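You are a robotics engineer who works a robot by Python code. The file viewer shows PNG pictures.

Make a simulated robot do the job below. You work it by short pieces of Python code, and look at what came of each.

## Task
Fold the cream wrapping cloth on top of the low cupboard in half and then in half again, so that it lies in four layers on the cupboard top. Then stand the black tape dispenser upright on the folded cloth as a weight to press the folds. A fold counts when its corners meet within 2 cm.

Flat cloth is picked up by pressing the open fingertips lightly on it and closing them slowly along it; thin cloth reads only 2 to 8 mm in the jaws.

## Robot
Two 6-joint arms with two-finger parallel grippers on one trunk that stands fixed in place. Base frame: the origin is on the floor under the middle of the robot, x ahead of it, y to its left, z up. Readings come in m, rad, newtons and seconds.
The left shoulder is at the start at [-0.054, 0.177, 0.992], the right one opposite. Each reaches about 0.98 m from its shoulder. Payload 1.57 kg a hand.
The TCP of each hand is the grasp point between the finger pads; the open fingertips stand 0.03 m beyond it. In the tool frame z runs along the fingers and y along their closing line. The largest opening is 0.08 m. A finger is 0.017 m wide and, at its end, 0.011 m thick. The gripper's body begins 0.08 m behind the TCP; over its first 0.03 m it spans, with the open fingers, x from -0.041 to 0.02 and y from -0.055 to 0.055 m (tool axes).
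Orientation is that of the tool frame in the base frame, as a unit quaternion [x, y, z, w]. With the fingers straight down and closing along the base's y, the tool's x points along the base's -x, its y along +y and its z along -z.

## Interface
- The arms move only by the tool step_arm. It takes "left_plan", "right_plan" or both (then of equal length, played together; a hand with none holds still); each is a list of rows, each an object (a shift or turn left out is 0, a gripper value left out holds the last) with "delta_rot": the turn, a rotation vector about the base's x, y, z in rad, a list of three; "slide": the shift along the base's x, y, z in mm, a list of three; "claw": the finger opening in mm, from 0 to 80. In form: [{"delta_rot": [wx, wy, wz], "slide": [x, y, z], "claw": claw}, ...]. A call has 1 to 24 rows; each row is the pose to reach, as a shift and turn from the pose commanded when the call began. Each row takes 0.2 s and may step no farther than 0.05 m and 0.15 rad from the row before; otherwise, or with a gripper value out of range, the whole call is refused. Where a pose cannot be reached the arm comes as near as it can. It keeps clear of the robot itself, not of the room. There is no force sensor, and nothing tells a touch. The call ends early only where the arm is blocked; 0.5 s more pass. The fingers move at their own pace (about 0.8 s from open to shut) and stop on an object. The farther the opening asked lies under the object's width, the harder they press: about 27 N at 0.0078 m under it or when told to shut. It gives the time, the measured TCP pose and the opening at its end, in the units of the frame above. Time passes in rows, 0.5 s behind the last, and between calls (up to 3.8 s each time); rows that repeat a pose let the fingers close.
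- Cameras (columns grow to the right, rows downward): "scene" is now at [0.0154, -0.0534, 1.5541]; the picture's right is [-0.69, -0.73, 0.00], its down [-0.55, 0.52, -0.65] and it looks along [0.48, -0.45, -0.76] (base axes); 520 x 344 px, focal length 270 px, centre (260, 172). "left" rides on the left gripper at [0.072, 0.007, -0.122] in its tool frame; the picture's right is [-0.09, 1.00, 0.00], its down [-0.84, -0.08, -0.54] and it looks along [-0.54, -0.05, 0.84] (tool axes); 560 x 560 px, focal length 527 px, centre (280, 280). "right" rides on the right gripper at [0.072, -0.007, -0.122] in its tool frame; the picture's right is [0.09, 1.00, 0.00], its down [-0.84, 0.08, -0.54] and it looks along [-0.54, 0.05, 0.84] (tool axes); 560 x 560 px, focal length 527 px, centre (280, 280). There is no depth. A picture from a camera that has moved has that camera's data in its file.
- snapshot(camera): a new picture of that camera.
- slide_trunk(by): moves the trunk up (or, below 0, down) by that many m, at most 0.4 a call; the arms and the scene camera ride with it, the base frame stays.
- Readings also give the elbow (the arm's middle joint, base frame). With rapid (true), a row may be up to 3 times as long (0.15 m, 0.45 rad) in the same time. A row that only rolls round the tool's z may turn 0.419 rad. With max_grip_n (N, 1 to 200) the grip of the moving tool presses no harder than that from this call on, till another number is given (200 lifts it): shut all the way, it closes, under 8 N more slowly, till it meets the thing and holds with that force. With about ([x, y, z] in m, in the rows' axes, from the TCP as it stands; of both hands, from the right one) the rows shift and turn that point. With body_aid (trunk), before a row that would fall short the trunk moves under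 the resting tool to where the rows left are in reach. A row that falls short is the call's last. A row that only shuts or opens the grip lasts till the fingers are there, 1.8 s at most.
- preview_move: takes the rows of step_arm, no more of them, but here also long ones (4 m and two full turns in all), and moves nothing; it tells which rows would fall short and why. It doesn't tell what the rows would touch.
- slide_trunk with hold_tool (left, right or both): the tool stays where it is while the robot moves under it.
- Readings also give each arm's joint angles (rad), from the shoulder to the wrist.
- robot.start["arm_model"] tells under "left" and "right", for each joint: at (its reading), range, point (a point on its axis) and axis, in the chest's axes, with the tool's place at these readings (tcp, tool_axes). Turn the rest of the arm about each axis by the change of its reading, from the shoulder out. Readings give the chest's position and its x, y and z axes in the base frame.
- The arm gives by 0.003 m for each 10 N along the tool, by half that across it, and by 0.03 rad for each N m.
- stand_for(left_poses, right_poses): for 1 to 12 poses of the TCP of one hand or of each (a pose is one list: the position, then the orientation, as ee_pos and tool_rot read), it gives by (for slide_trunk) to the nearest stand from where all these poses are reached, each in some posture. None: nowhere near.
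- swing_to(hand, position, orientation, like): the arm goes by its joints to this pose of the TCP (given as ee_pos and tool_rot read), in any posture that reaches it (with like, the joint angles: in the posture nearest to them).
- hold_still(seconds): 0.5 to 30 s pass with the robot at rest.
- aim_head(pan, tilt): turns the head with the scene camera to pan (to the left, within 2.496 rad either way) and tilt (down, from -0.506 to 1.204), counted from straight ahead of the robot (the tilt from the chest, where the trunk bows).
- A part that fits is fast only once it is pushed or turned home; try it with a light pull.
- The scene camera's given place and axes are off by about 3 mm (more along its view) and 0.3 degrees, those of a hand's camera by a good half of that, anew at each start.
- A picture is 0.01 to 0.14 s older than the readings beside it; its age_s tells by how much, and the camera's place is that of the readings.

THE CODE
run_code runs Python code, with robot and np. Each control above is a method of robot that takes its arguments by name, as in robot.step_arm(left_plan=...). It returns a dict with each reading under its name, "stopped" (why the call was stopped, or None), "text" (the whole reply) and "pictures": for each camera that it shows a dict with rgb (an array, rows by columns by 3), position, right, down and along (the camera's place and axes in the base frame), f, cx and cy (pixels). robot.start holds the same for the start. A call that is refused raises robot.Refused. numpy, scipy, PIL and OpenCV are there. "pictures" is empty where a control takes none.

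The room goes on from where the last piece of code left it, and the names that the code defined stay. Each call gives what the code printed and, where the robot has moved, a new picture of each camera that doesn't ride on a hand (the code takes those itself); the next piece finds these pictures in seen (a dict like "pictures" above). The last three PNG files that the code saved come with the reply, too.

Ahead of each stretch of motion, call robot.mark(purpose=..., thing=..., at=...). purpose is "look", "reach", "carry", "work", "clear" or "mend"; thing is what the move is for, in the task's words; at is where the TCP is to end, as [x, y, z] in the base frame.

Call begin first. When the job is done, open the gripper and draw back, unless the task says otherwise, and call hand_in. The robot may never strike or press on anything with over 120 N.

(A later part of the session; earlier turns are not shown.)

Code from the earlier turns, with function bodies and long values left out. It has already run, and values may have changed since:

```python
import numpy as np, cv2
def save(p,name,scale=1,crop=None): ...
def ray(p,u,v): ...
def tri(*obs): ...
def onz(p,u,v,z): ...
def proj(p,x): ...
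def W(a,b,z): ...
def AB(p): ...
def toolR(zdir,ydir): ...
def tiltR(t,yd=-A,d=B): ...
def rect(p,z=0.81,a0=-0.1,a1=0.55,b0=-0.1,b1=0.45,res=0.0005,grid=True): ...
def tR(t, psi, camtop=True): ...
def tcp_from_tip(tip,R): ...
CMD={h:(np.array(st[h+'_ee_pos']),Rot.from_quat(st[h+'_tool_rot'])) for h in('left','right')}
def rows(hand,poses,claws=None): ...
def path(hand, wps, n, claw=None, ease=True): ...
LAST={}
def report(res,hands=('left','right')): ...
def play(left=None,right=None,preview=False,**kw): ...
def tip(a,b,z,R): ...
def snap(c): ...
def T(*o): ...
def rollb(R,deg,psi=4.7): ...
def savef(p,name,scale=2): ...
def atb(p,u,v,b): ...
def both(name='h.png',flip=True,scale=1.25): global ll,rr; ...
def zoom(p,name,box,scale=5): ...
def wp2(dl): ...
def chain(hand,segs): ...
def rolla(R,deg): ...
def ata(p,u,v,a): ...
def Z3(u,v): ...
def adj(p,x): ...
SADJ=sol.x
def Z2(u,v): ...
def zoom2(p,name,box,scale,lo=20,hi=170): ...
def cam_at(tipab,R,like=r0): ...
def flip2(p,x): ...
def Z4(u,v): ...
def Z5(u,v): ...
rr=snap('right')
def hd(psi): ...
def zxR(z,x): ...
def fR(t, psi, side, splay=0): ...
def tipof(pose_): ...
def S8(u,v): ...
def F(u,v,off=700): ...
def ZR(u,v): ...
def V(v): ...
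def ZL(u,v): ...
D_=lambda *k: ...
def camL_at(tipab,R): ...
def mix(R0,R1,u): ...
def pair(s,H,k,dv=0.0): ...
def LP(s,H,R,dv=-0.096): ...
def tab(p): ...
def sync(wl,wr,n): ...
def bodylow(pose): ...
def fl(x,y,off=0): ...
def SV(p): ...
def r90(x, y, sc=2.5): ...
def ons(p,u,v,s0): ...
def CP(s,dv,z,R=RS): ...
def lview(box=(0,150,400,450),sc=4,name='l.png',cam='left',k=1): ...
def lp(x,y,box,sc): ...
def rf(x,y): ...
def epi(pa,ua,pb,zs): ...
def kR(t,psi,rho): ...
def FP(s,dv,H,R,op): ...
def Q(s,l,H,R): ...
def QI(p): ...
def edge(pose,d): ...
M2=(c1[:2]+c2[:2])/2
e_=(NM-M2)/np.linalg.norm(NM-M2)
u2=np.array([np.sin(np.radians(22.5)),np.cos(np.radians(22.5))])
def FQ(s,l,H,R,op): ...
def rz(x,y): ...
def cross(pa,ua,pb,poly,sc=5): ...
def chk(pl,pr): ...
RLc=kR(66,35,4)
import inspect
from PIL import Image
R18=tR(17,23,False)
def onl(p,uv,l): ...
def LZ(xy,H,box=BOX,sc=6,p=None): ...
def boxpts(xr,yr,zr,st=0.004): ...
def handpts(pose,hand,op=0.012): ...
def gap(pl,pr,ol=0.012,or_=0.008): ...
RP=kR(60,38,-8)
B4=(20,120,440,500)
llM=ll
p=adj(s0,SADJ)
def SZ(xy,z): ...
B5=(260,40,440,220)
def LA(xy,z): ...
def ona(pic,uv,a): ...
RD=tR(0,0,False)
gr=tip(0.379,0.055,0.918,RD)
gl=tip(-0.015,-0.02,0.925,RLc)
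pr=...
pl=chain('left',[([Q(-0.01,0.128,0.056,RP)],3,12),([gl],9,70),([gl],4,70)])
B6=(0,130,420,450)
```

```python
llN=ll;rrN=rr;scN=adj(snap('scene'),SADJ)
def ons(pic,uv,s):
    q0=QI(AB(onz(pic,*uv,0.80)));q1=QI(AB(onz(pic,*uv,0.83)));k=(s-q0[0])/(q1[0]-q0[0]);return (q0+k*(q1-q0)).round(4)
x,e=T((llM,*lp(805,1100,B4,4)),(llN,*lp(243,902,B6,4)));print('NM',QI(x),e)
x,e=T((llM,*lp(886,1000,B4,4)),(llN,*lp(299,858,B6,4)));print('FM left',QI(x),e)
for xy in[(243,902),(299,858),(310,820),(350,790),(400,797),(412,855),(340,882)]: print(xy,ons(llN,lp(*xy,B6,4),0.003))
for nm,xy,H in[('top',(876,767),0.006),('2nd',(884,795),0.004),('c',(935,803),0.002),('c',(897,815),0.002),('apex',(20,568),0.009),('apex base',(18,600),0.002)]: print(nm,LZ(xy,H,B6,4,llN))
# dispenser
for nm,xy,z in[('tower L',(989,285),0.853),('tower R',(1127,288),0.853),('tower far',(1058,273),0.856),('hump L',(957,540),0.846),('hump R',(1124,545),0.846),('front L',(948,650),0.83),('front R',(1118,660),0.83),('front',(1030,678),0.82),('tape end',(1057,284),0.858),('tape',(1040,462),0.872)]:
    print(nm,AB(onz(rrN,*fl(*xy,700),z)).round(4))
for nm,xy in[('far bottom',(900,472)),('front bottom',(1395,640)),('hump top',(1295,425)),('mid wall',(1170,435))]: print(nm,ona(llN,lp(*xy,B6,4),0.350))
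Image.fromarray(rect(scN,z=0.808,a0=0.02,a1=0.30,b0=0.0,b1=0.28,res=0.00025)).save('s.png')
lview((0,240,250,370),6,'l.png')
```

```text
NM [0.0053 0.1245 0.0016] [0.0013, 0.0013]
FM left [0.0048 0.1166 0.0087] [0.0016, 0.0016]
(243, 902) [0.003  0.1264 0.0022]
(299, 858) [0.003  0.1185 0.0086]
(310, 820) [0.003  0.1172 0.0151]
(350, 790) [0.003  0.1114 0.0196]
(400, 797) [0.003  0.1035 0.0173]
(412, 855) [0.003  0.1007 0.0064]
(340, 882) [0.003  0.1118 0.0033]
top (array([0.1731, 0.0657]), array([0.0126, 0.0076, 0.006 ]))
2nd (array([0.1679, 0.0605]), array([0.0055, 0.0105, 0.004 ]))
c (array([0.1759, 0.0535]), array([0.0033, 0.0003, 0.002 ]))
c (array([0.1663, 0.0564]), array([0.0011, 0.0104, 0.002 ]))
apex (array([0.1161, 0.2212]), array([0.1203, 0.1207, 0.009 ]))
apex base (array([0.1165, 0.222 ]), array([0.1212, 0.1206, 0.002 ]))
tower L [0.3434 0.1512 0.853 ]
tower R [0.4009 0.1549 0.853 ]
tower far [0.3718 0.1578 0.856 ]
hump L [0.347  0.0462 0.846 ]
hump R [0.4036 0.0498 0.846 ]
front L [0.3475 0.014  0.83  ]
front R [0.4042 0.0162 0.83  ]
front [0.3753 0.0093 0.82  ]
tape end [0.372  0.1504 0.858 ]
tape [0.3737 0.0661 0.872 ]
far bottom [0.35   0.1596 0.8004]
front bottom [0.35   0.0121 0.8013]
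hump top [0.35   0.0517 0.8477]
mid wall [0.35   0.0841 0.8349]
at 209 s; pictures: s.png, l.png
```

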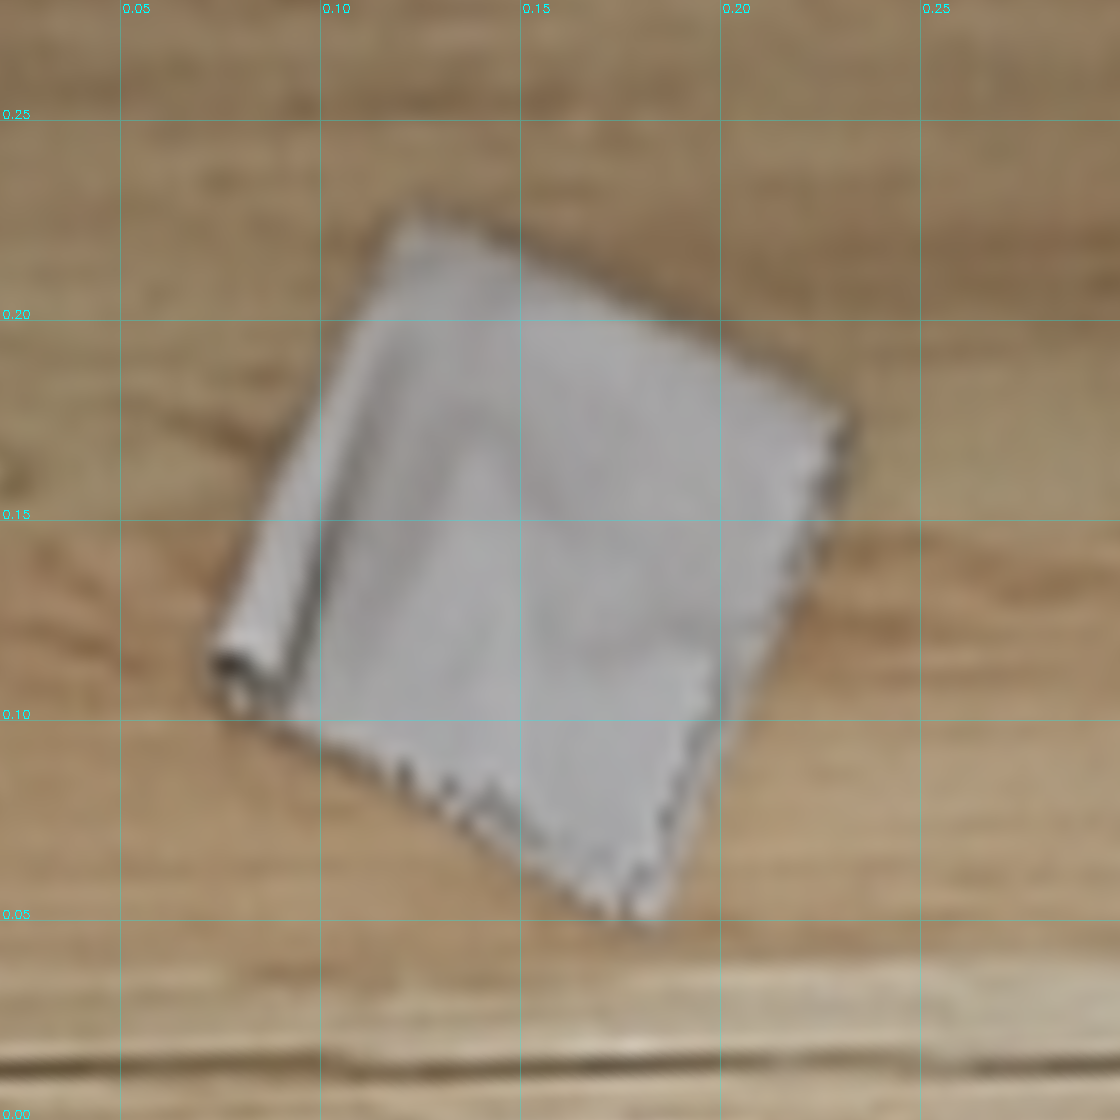

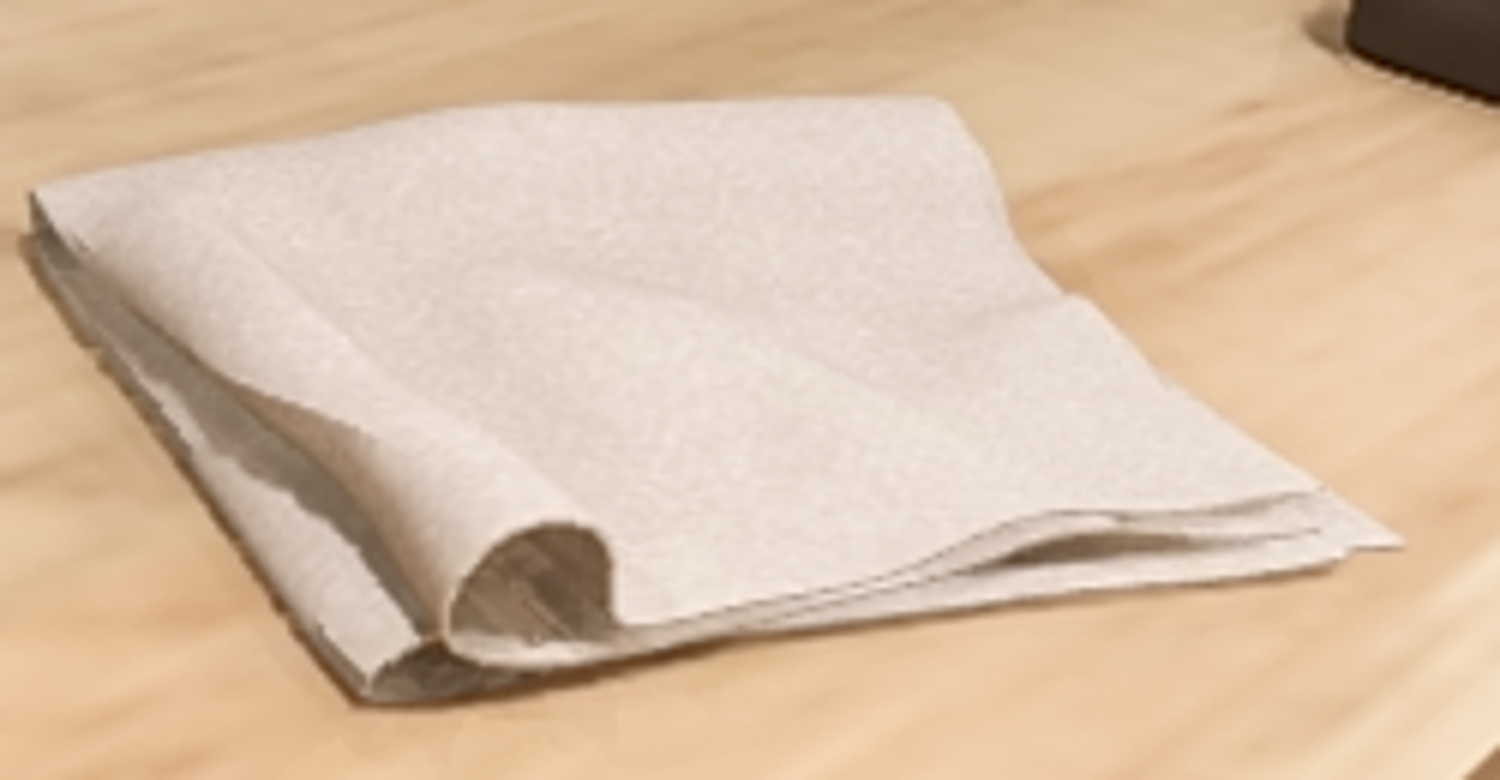

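```python
RD=tR(0,-1.5,False)
g=tip(0.3742,0.079,0.8135,RD)
robot.mark(purpose='reach',thing='black tape dispenser',at=list(map(float,g[0])))
P,C=chain('right',[([tip(0.375,0.074,0.872,RD),g],8,76)])
P+=[g];C+=[44]
play(right=(P,C))
both()
```

```text
stopped None t 215.6 chest [-0.0853, 0.0036, 0.9957]
left tip ab [-0.0172 -0.0233  0.9266] err mm [-2.3 -3.4  1.4] rot err 0.008 grip 0.0704 q [-0.387, 0.639, 0.0, 2.119, 1.107, 1.011, -2.965]
right tip ab [0.3628 0.0758 0.8336] err mm [-9.6 -3.7 20. ] rot err 0.064 grip 0.0507 q [0.895, 0.553, 0.0, 2.075, 0.175, 1.477, -0.15]
at 216 s; pictures: scene, h.png
```

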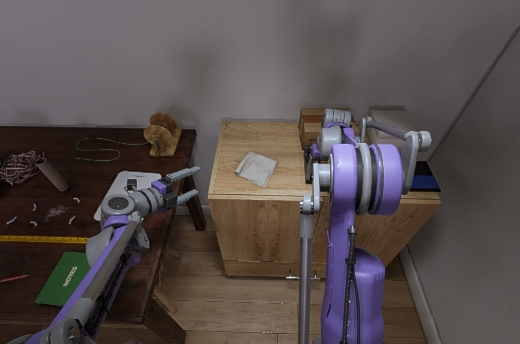

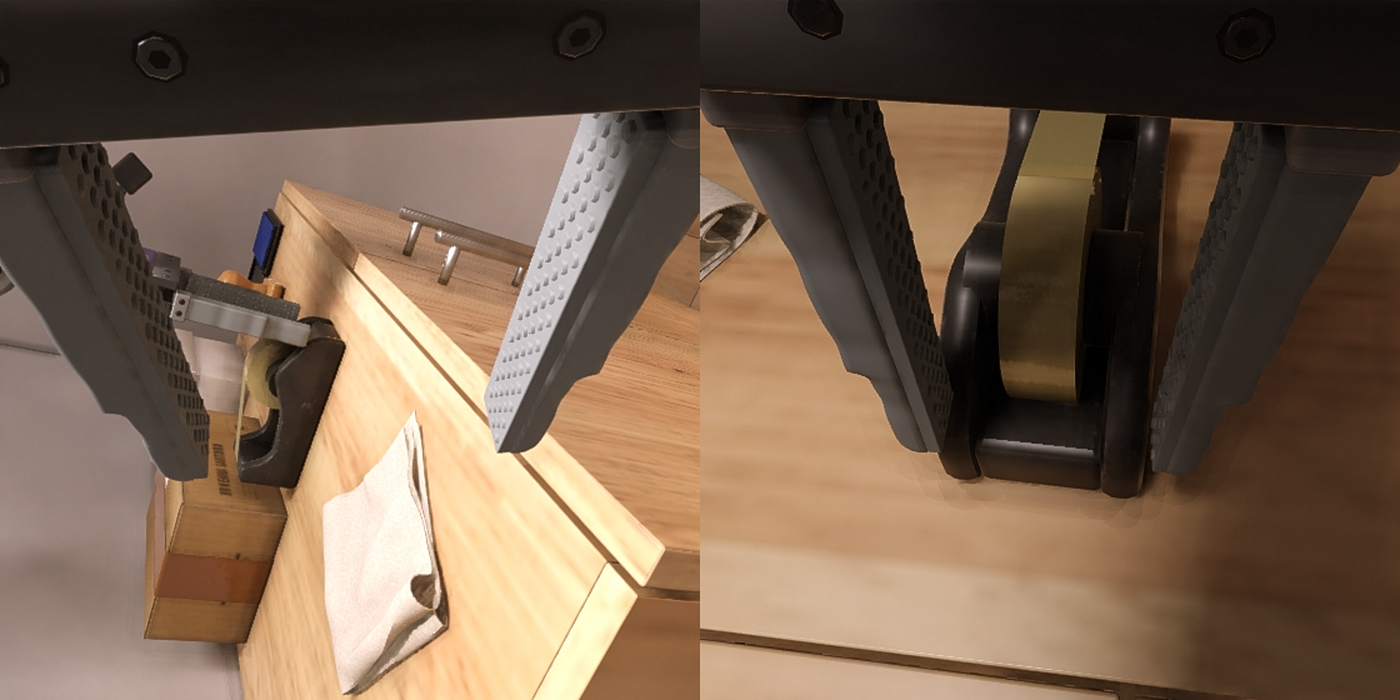

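```python
print(LAST['r']['text'])
for q,c in zip(P,C): print(tab(q).round(4),round(float(c),1),(q[1]*RD.inv()).magnitude().round(3))
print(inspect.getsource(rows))
llO=ll;rrO=rr
lview((180,100,400,320),6,'l.png')
```

```text
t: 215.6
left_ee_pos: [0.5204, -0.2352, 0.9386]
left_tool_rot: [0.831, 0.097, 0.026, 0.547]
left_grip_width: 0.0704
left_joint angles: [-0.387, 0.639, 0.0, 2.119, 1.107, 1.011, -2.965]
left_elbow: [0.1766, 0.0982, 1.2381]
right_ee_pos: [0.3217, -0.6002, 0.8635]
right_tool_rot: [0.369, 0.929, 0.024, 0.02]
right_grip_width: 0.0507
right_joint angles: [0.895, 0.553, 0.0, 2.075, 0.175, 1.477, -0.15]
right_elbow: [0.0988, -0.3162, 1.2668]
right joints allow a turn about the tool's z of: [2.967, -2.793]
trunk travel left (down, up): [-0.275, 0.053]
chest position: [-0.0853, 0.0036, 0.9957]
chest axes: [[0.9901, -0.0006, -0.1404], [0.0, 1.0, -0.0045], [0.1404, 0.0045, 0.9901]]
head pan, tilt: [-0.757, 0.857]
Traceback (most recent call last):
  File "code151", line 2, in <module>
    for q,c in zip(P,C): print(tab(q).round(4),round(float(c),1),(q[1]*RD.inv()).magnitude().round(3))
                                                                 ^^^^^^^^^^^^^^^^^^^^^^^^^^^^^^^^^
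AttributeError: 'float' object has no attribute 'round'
at 216 s; pictures: none, as the robot has not moved
```

```python
for q,c in zip(P,C): print(tab(q).round(4),round(float(c),1),round((q[1]*RD.inv()).magnitude(),3))
llO=ll;rrO=rr
lview((150,100,370,320),6,'l.png')
zoom2('right','r.png',(130,70,450,430),4,lo=0,hi=130)
```

```text
[0.378  0.0596 0.9099] 79.5 0.021
[0.3767 0.0656 0.8981] 79.0 0.015
[0.3755 0.0713 0.8837] 78.5 0.006
[0.3749 0.0746 0.8678] 78.0 0.0
[0.3746 0.0767 0.8515] 77.5 0.0
[0.3744 0.0781 0.836 ] 77.0 0.0
[0.3742 0.0788 0.8229] 76.5 0.0
[0.3742 0.079  0.8135] 76.0 0.0
[0.3742 0.079  0.8135] 44.0 0.0
at 219 s; pictures: l.png, r.png
```

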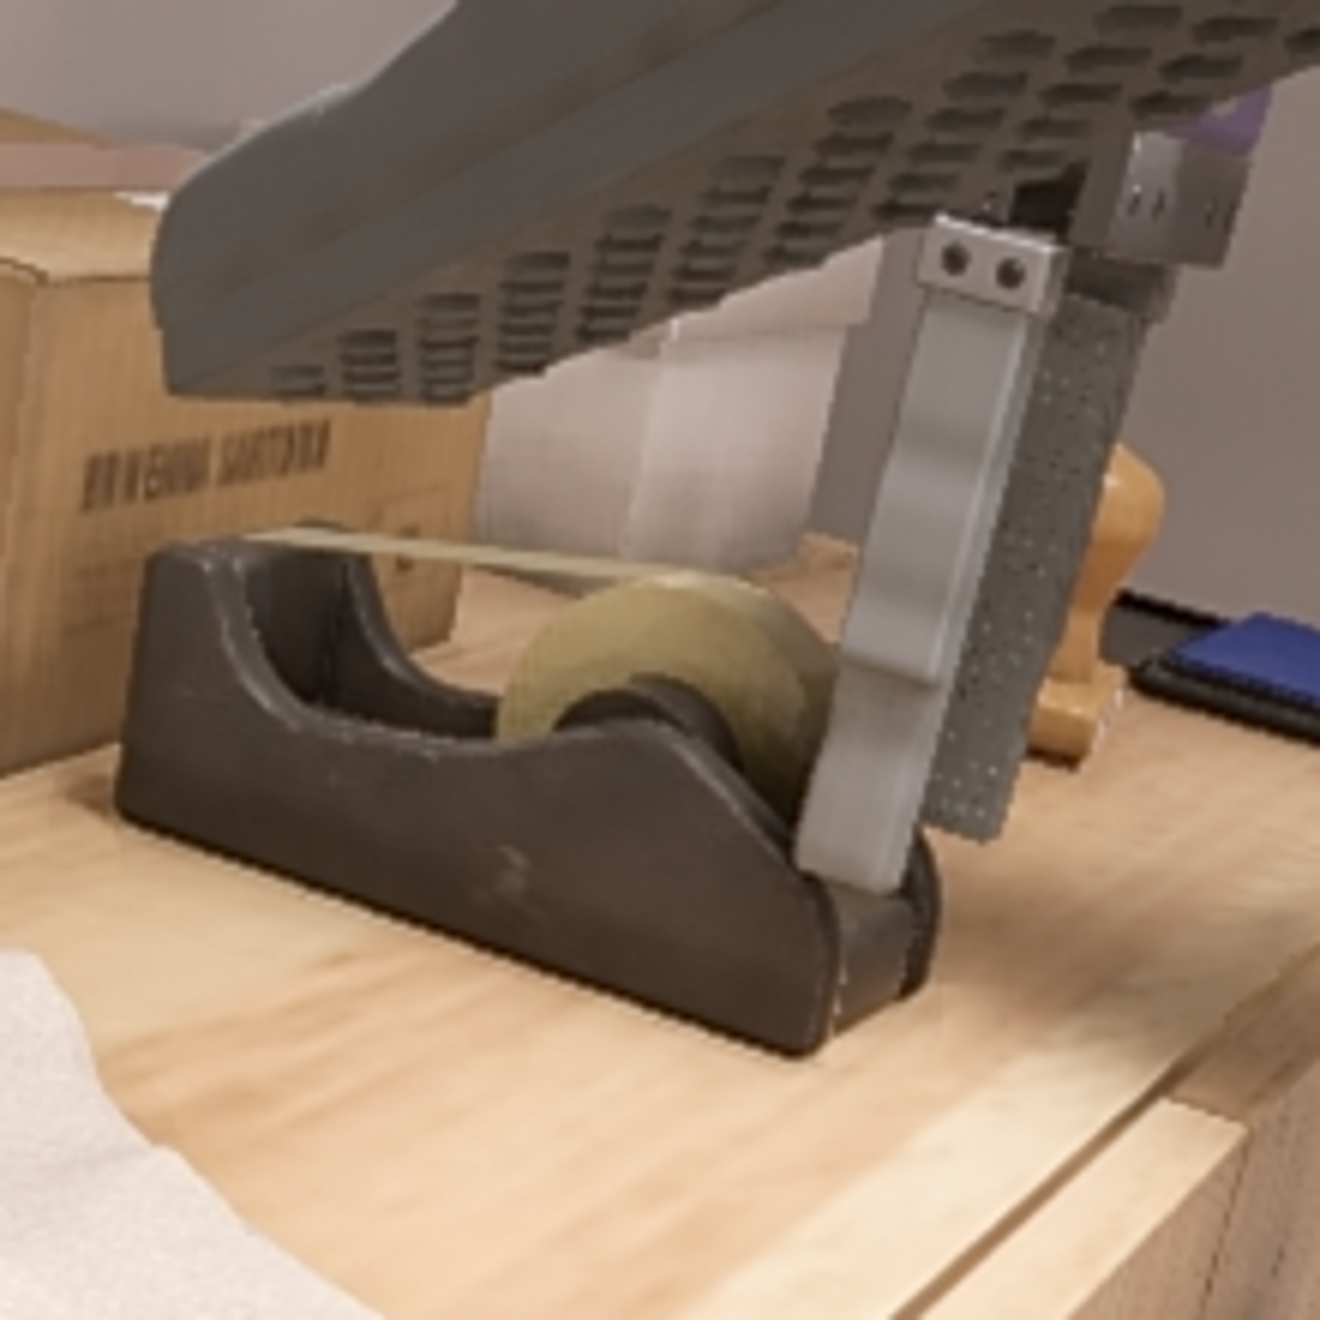

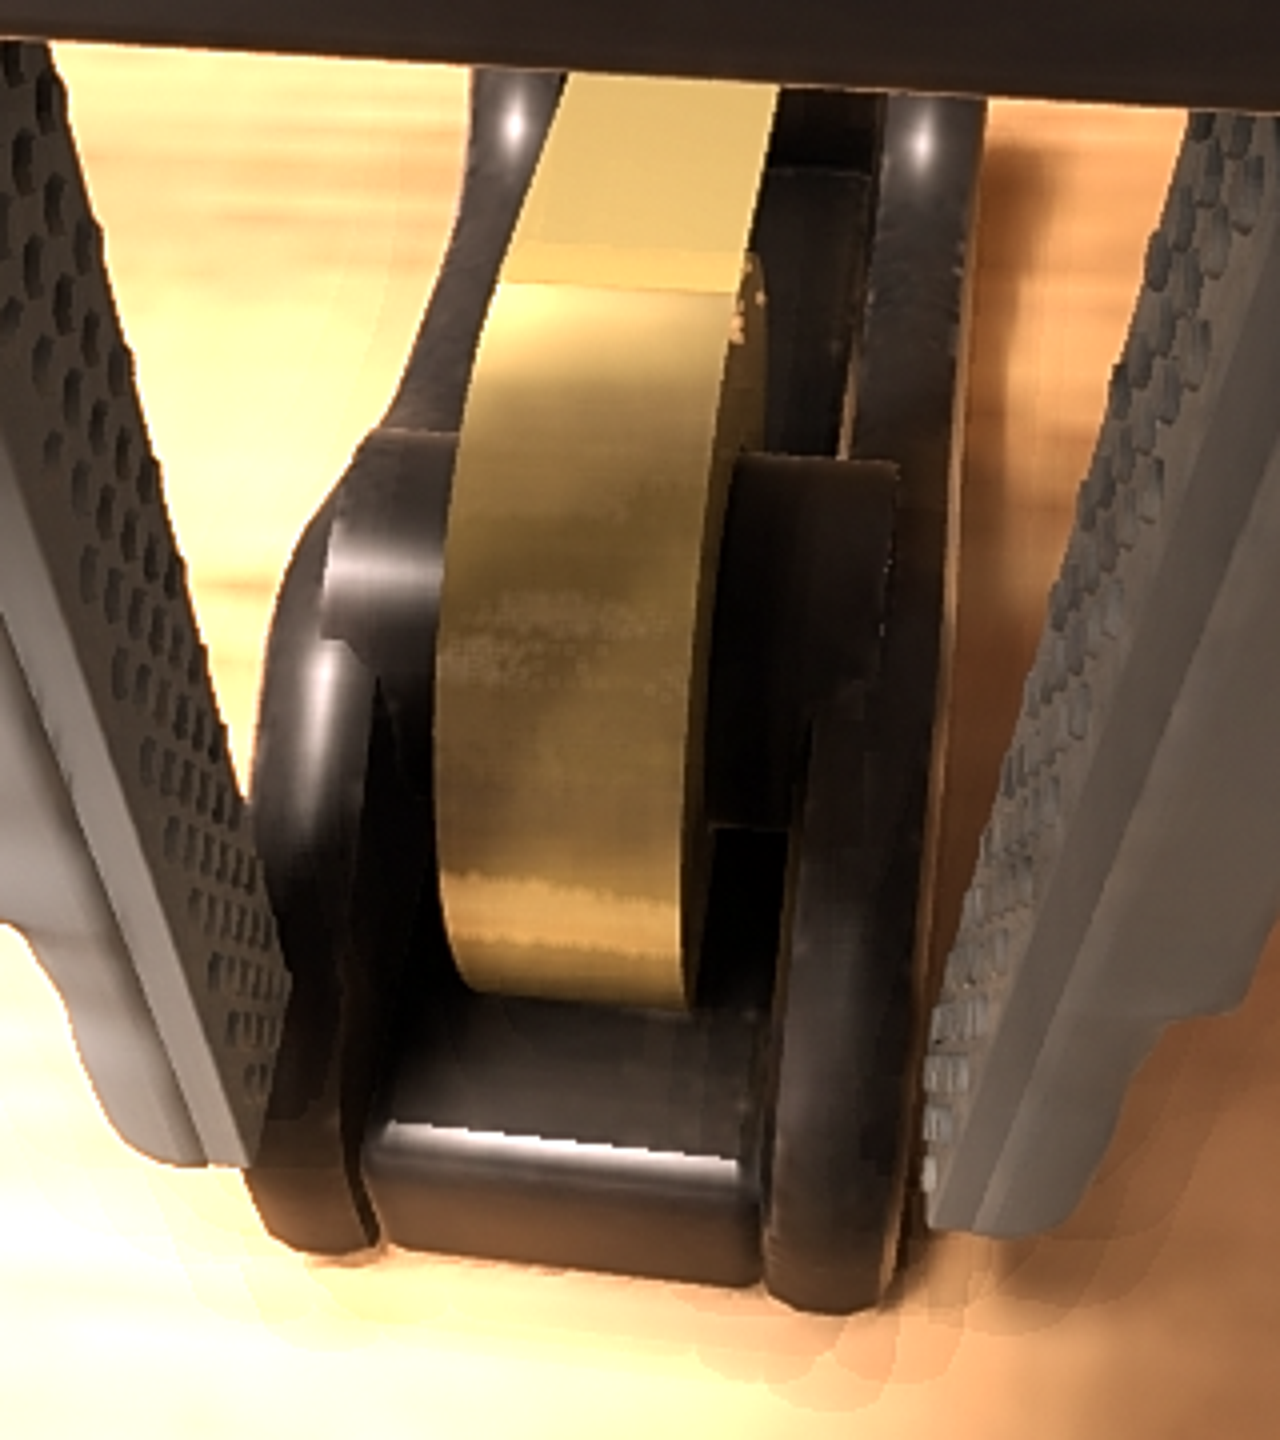

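```python
print({k:v for k,v in LAST['r'].items() if k not in('pictures','text')})
B7=(150,100,370,320)
for nm,xy in[('far bottom',(118,812)),('front bottom',(800,1057)),('mid bottom',(450,935))]: print(nm,AB(onz(llO,*lp(*xy,B7,6),0.8005)).round(4))
for nm,xy in[('far bottom',(900,472)),('front bottom',(1395,640))]: print('was',nm,AB(onz(llN,*lp(*xy,B6,4),0.8005)).round(4))
def RZ(xy,z,pic): return AB(onz(pic,*rf(130+xy[0]/4,70+xy[1]/4),z)).round(4)
for nm,xy,z in[('front L',(310,1255),0.806),('front R',(830,1312),0.806),('hub R',(897,462),0.846),('hub L',(372,432),0.846),('wall R',(985,110),0.83),('wall L',(470,80),0.83)]: print(nm,RZ(xy,z,rrO))
lview(B6,4,'l.png')
```

```text
{'stopped': None, 't': 215.6, 'left_ee_pos': [0.5204, -0.2352, 0.9386], 'left_tool_rot': [0.831, 0.097, 0.026, 0.547], 'left_grip_width': 0.0704, 'left_joint angles': [-0.387, 0.639, 0.0, 2.119, 1.107, 1.011, -2.965], 'left_elbow': [0.1766, 0.0982, 1.2381], 'right_ee_pos': [0.3217, -0.6002, 0.8635], 'right_tool_rot': [0.369, 0.929, 0.024, 0.02], 'right_grip_width': 0.0507, 'right_joint angles': [0.895, 0.553, 0.0, 2.075, 0.175, 1.477, -0.15], 'right_elbow': [0.0988, -0.3162, 1.2668], "right joints allow a turn about the tool's z of": [2.967, -2.793], 'trunk travel left (down, up)': [-0.275, 0.053], 'chest position': [-0.0853, 0.0036, 0.9957], 'chest axes': [[0.9901, -0.0006, -0.1404], [0.0, 1.0, -0.0045], [0.1404, 0.0045, 0.9901]], 'head pan, tilt': [-0.757, 0.857]}
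far bottom [0.3397 0.2231 0.8005]
front bottom [0.3356 0.0763 0.8005]
mid bottom [0.3358 0.1474 0.8005]
was far bottom [0.3497 0.1595 0.8005]
was front bottom [0.3522 0.0126 0.8005]
front L [0.334  0.0743 0.806 ]
front R [0.3814 0.074  0.806 ]
hub R [0.3816 0.1385 0.846 ]
hub L [0.3333 0.1388 0.846 ]
wall R [0.3887 0.2102 0.83  ]
wall L [0.3283 0.2127 0.83  ]
at 222 s; pictures: l.png
```

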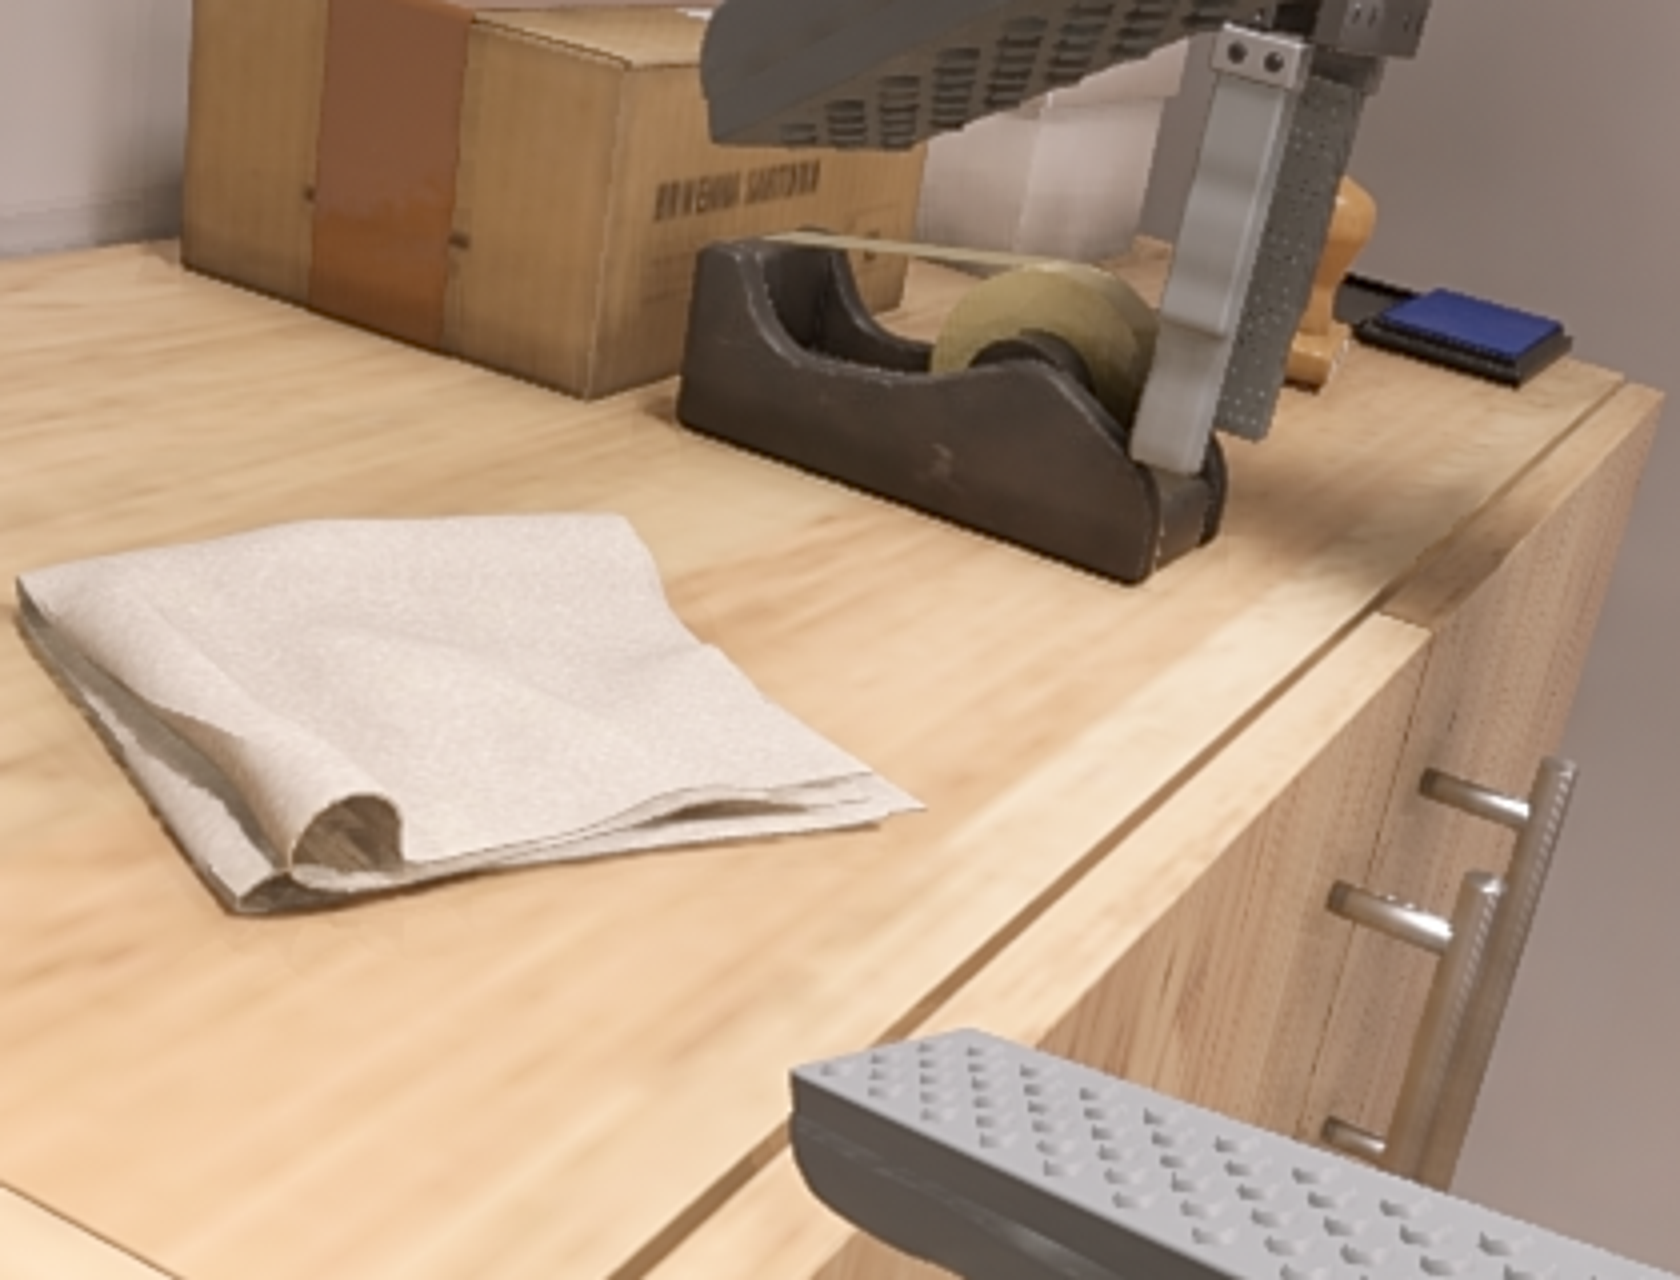

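```python
RD=tR(0,0,False)
gr=tip(0.360,0.122,0.898,RD)
robot.mark(purpose='mend',thing='black tape dispenser',at=list(map(float,gr[0])))
R0=CMD['right'][1]
P,C=chain('right',[([tip(0.3742,0.077,0.850,R0)],3,None),([tip(0.369,0.088,0.882,RD),gr],6,None)])
C=[80]*len(P)
play(right=(P,C))
both();lview(B6,4,'l.png')
```

```text
stopped None t 223.9 chest [-0.0838, -0.0002, 0.9971]
left tip ab [-0.0155 -0.02    0.9252] err mm [-0.4  0.   0.2] rot err 0.001 grip 0.0704 q [-0.387, 0.639, 0.0, 2.119, 1.107, 1.011, -2.965]
right tip ab [0.3591 0.1205 0.8983] err mm [-0.9 -1.5  0.3] rot err 0.002 grip 0.0795 q [0.866, 0.574, 0.0, 1.812, 0.112, 1.477, -0.08]
at 224 s; pictures: scene, h.png, l.png
```

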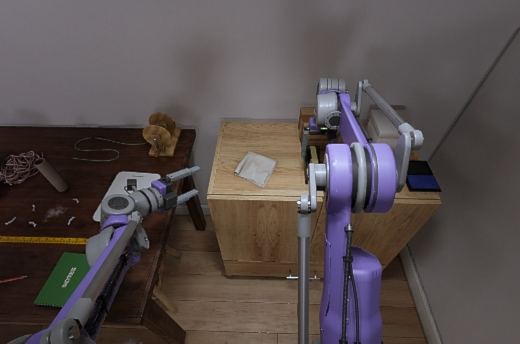

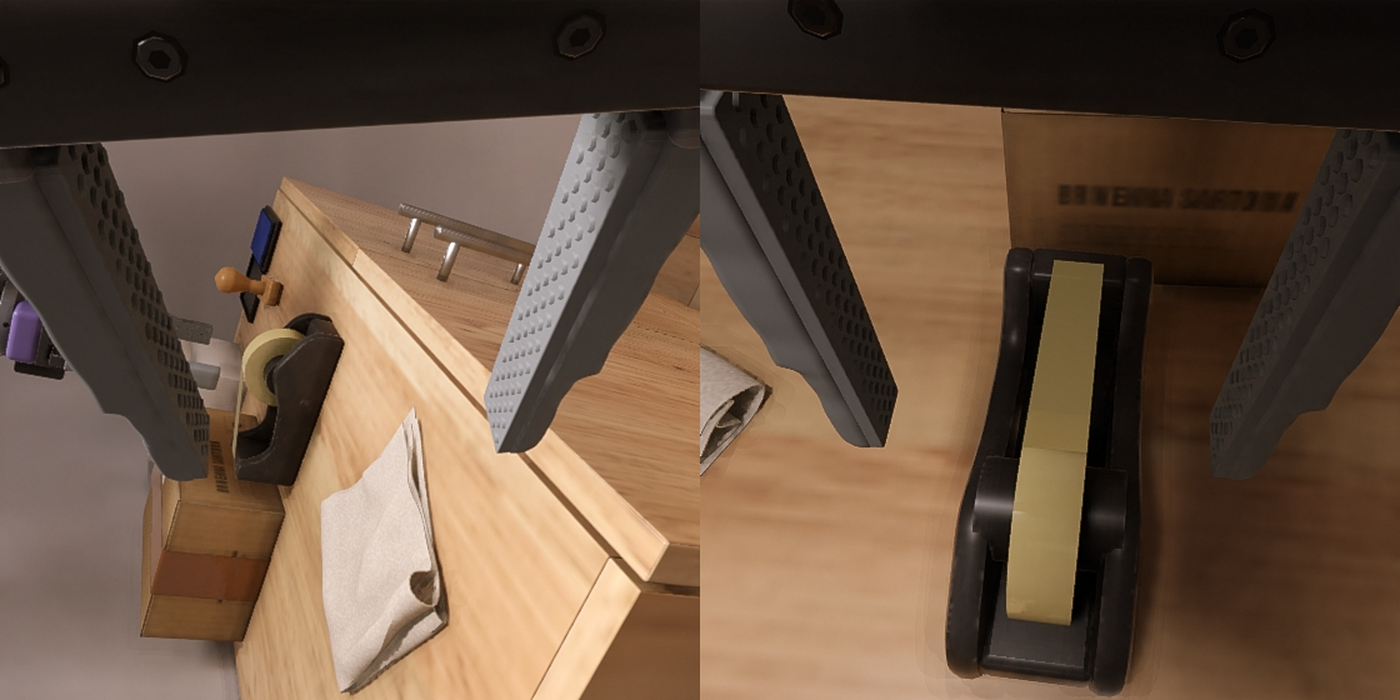

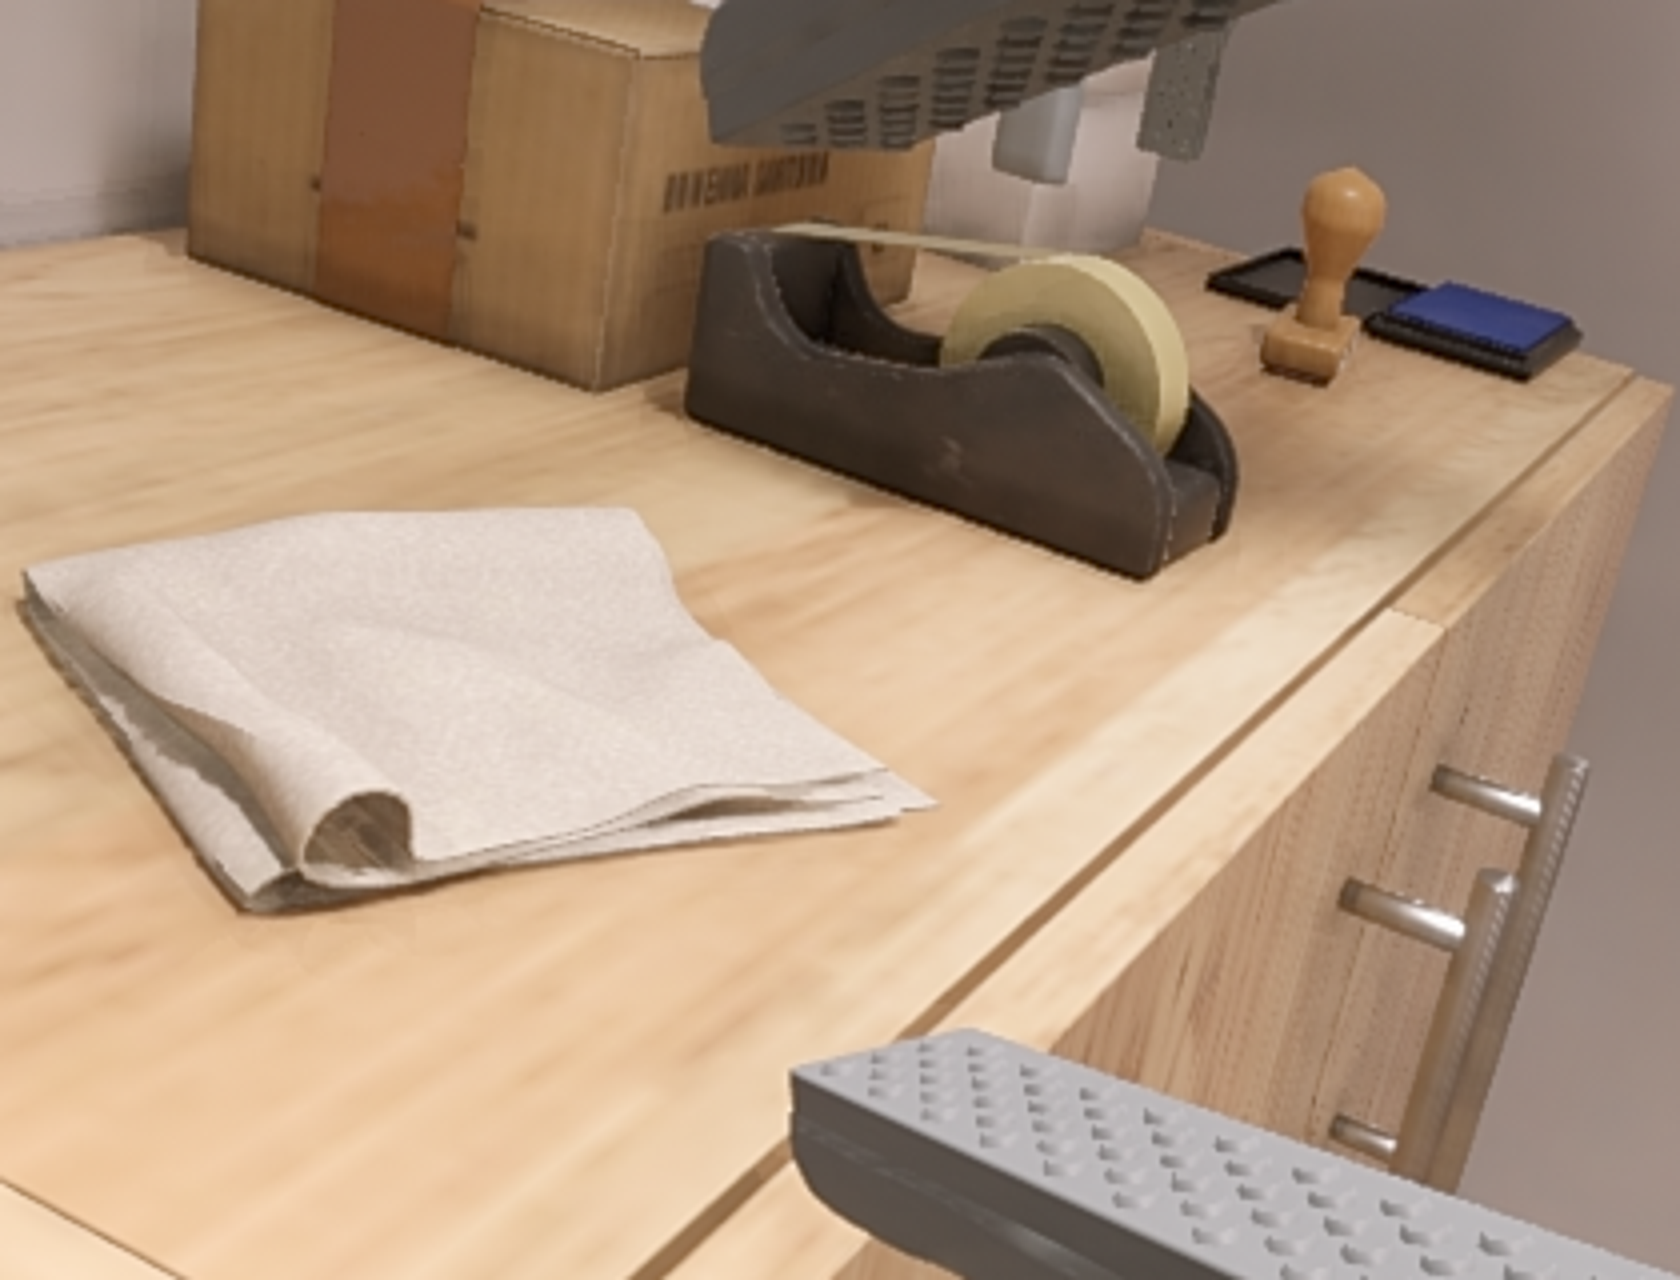

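```python
rrP=rr;llP=ll
D={}
for nm,xy,z in[('tower L',(1006,262),0.853),('tower R',(1152,272),0.853),('tower far',(1080,251),0.856),('hump L',(958,535),0.846),('hump R',(1140,545),0.846),('front L',(946,650),0.83),('front R',(1131,670),0.83),('front',(1035,684),0.82),('tape end',(1078,263),0.858),('tape',(1054,452),0.872)]:
    D[nm]=AB(onz(rrP,*fl(*xy,700),z)).round(4);print(nm,D[nm])
for nm,xy in[('far bottom',(686,415)),('front bottom',(1145,577))]: print(nm,AB(onz(llP,*lp(*xy,B6,4),0.8005)).round(4))
```

```text
tower L [0.3323 0.2147 0.853 ]
tower R [0.389  0.2149 0.853 ]
tower far [0.3607 0.2203 0.856 ]
hump L [0.3307 0.109  0.846 ]
hump R [0.3873 0.1112 0.846 ]
front L [0.3304 0.0782 0.83  ]
front R [0.3871 0.078  0.83  ]
front [0.3583 0.0725 0.82  ]
tape end [0.3604 0.2125 0.858 ]
tape [0.359  0.1281 0.872 ]
far bottom [0.3381 0.2238 0.8005]
front bottom [0.3369 0.0784 0.8005]
at 224 s; pictures: none, as the robot has not moved
```

```python
RD=tR(0,0.7,False)
g=tip(0.3597,0.142,0.846,RD)
robot.mark(purpose='reach',thing='black tape dispenser',at=list(map(float,tip(0.3597,0.142,0.8135,RD)[0])))
P,C=chain('right',[([tip(0.3598,0.138,0.872,RD),g],5,None)])
play(right=(P,None))
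both()
```

```text
stopped None t 225.3 chest [-0.084, -0.0, 0.9971]
left tip ab [-0.0154 -0.0203  0.9252] err mm [-0.4 -0.3  0.1] rot err 0.003 grip 0.0704 q [-0.387, 0.639, 0.0, 2.119, 1.107, 1.011, -2.965]
right tip ab [0.3585 0.1422 0.8447] err mm [-1.1  0.1 -1.3] rot err 0.006 grip 0.0795 q [0.853, 0.695, 0.0, 1.897, 0.11, 1.475, -0.051]
at 225 s; pictures: scene, h.png
```

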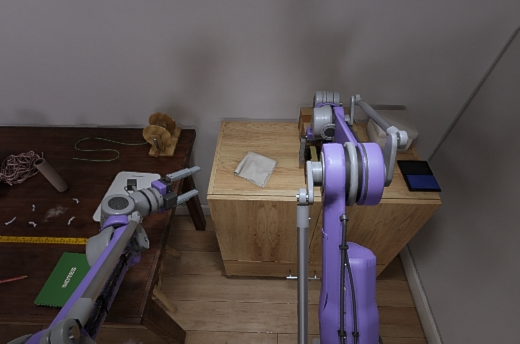

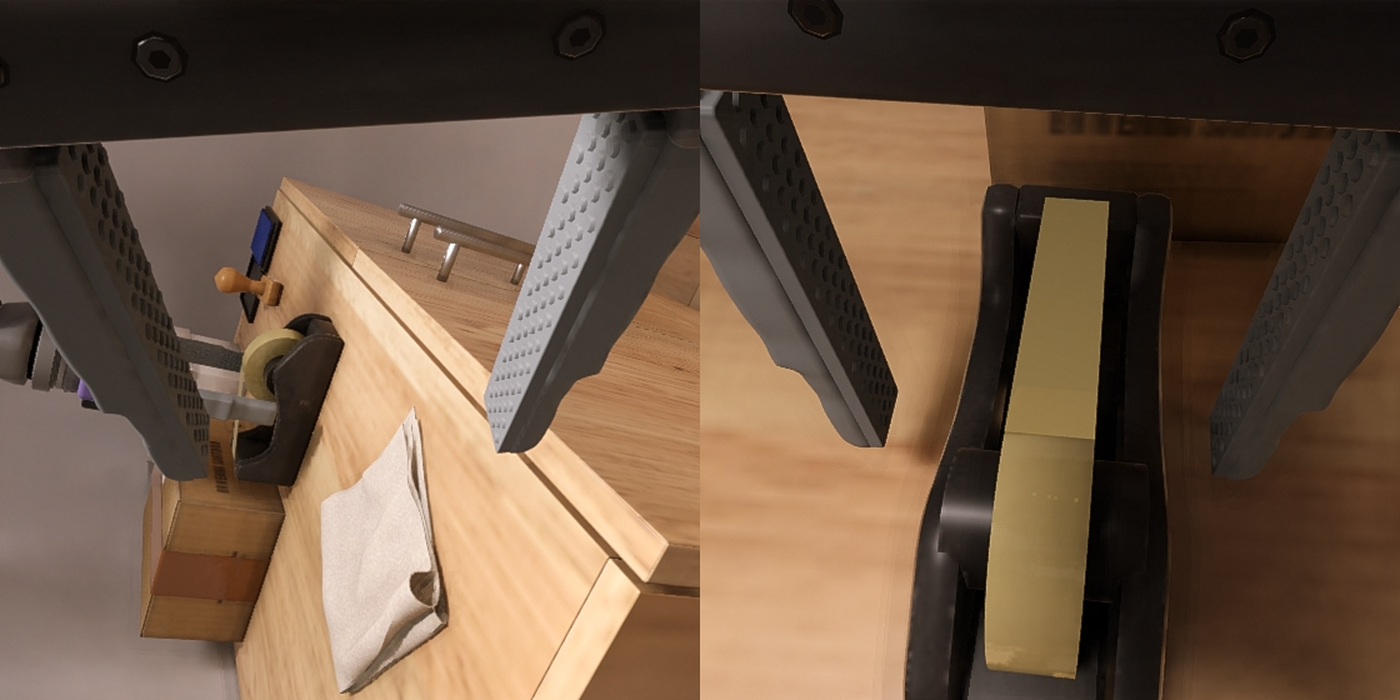

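```python
g=tip(0.3602,0.142,0.8140,RD)
robot.mark(purpose='reach',thing='black tape dispenser',at=list(map(float,g[0])))
P,C=path('right',[g],4)
r=play(right=(P,None))
e=np.linalg.norm(np.array(r['right_ee_pos'])-g[0])
if e<0.004: play(right=([g],[44]))
both()
```

```text
stopped None t 226.4 chest [-0.084, -0.0001, 0.997]
left tip ab [-0.0153 -0.0202  0.925 ] err mm [-0.3 -0.2 -0.1] rot err 0.003 grip 0.0704 q [-0.387, 0.639, 0.0, 2.119, 1.107, 1.011, -2.965]
right tip ab [0.3602 0.1421 0.8133] err mm [ 0.   0.  -0.7] rot err 0.006 grip 0.0795 q [0.85, 0.737, 0.0, 1.974, 0.11, 1.475, -0.045]
stopped None t 227.2 chest [-0.0841, -0.0002, 0.997]
left tip ab [-0.0152 -0.0203  0.925 ] err mm [-0.2 -0.3 -0.1] rot err 0.003 grip 0.0704 q [-0.387, 0.639, 0.0, 2.119, 1.107, 1.011, -2.965]
right tip ab [0.3604 0.1421 0.8134] err mm [ 0.3  0.  -0.6] rot err 0.006 grip 0.0578 q [0.85, 0.737, 0.0, 1.974, 0.11, 1.475, -0.045]
at 227 s; pictures: scene, h.png
```

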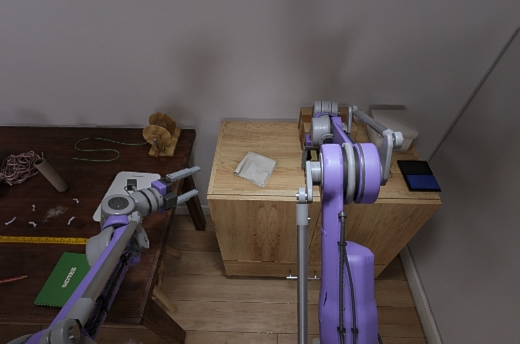

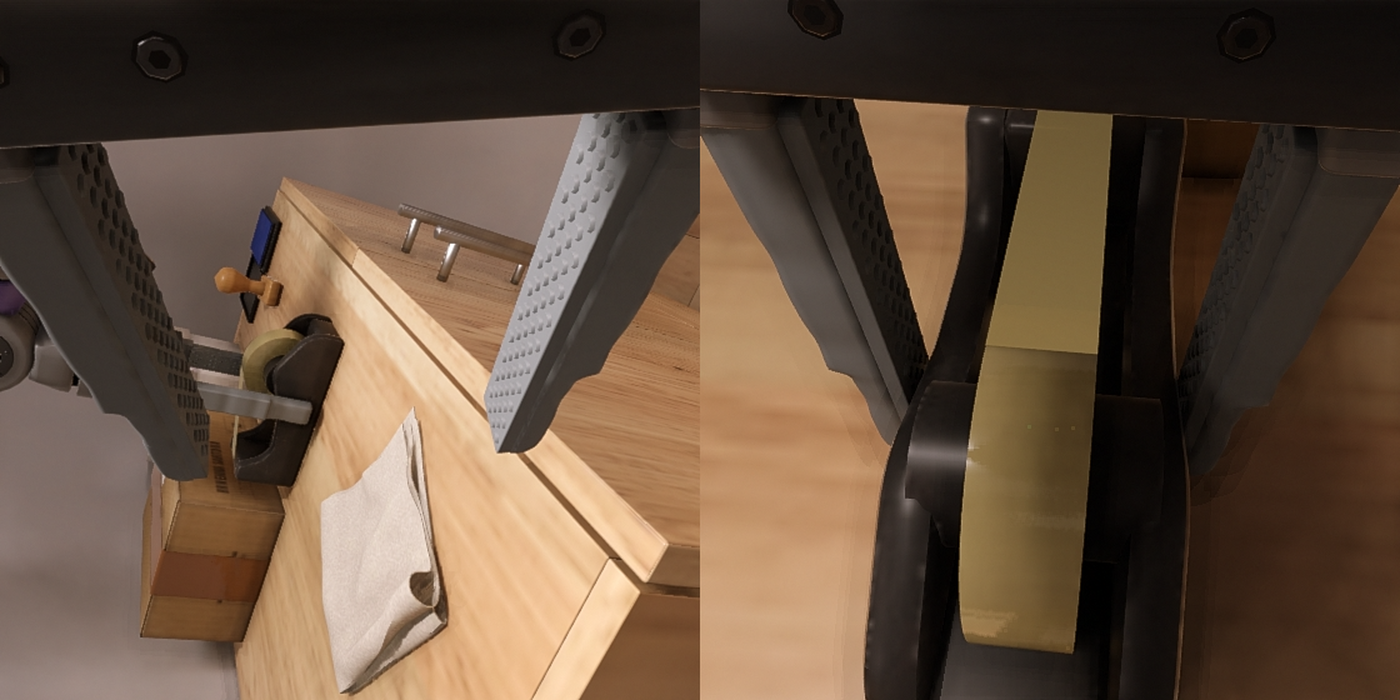

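```python
rrQ=rr
RG=tR(0,67.5,False)
cc=M2+0.064*u2+0.062*e_
gp=cc-0.006*np.array([np.sin(np.radians(67.5)),np.cos(np.radians(67.5))])
print(cc,gp)
g=tip(*gp,0.853,RG)
P,C=chain('right',[([tip(0.3595,0.140,0.838,RD)],3,None),([tip(0.335,0.132,0.872,tR(0,10,False)),tip(0.24,0.128,0.882,tR(0,42,False)),tip(gp[0]+0.012,gp[1],0.868,tR(0,66,False)),g],16,None)])
print([gap(CMD['left'],q,0.07,0.058) for q in P[-4:]])
play(right=(P,None),preview=True)
```

```text
[0.14553669 0.14011862] [0.13999341 0.13782251]
[np.float64(0.139), np.float64(0.126), np.float64(0.116), np.float64(0.104)]
every row is in reach
at 227 s; pictures: scene
```

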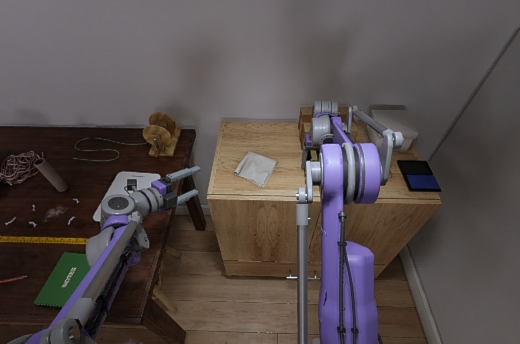

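```python
robot.mark(purpose='carry',thing='black tape dispenser',at=list(map(float,tip(*gp,0.820,RG)[0])))
play(right=(P,None))
both();lview((0,130,330,400),5,'l.png')
```

```text
stopped None t 231.6 chest [-0.0838, -0.0003, 0.9971]
left tip ab [-0.0153 -0.02    0.9247] err mm [-0.3  0.  -0.3] rot err 0.001 grip 0.0704 q [-0.387, 0.639, 0.0, 2.119, 1.107, 1.011, -2.965]
right tip ab [0.1387 0.137  0.8527] err mm [-1.3 -0.8 -0.3] rot err 0.002 grip 0.0578 q [0.506, 0.731, 0.0, 1.775, 0.07, 1.449, 1.461]
at 232 s; pictures: scene, h.png, l.png
```

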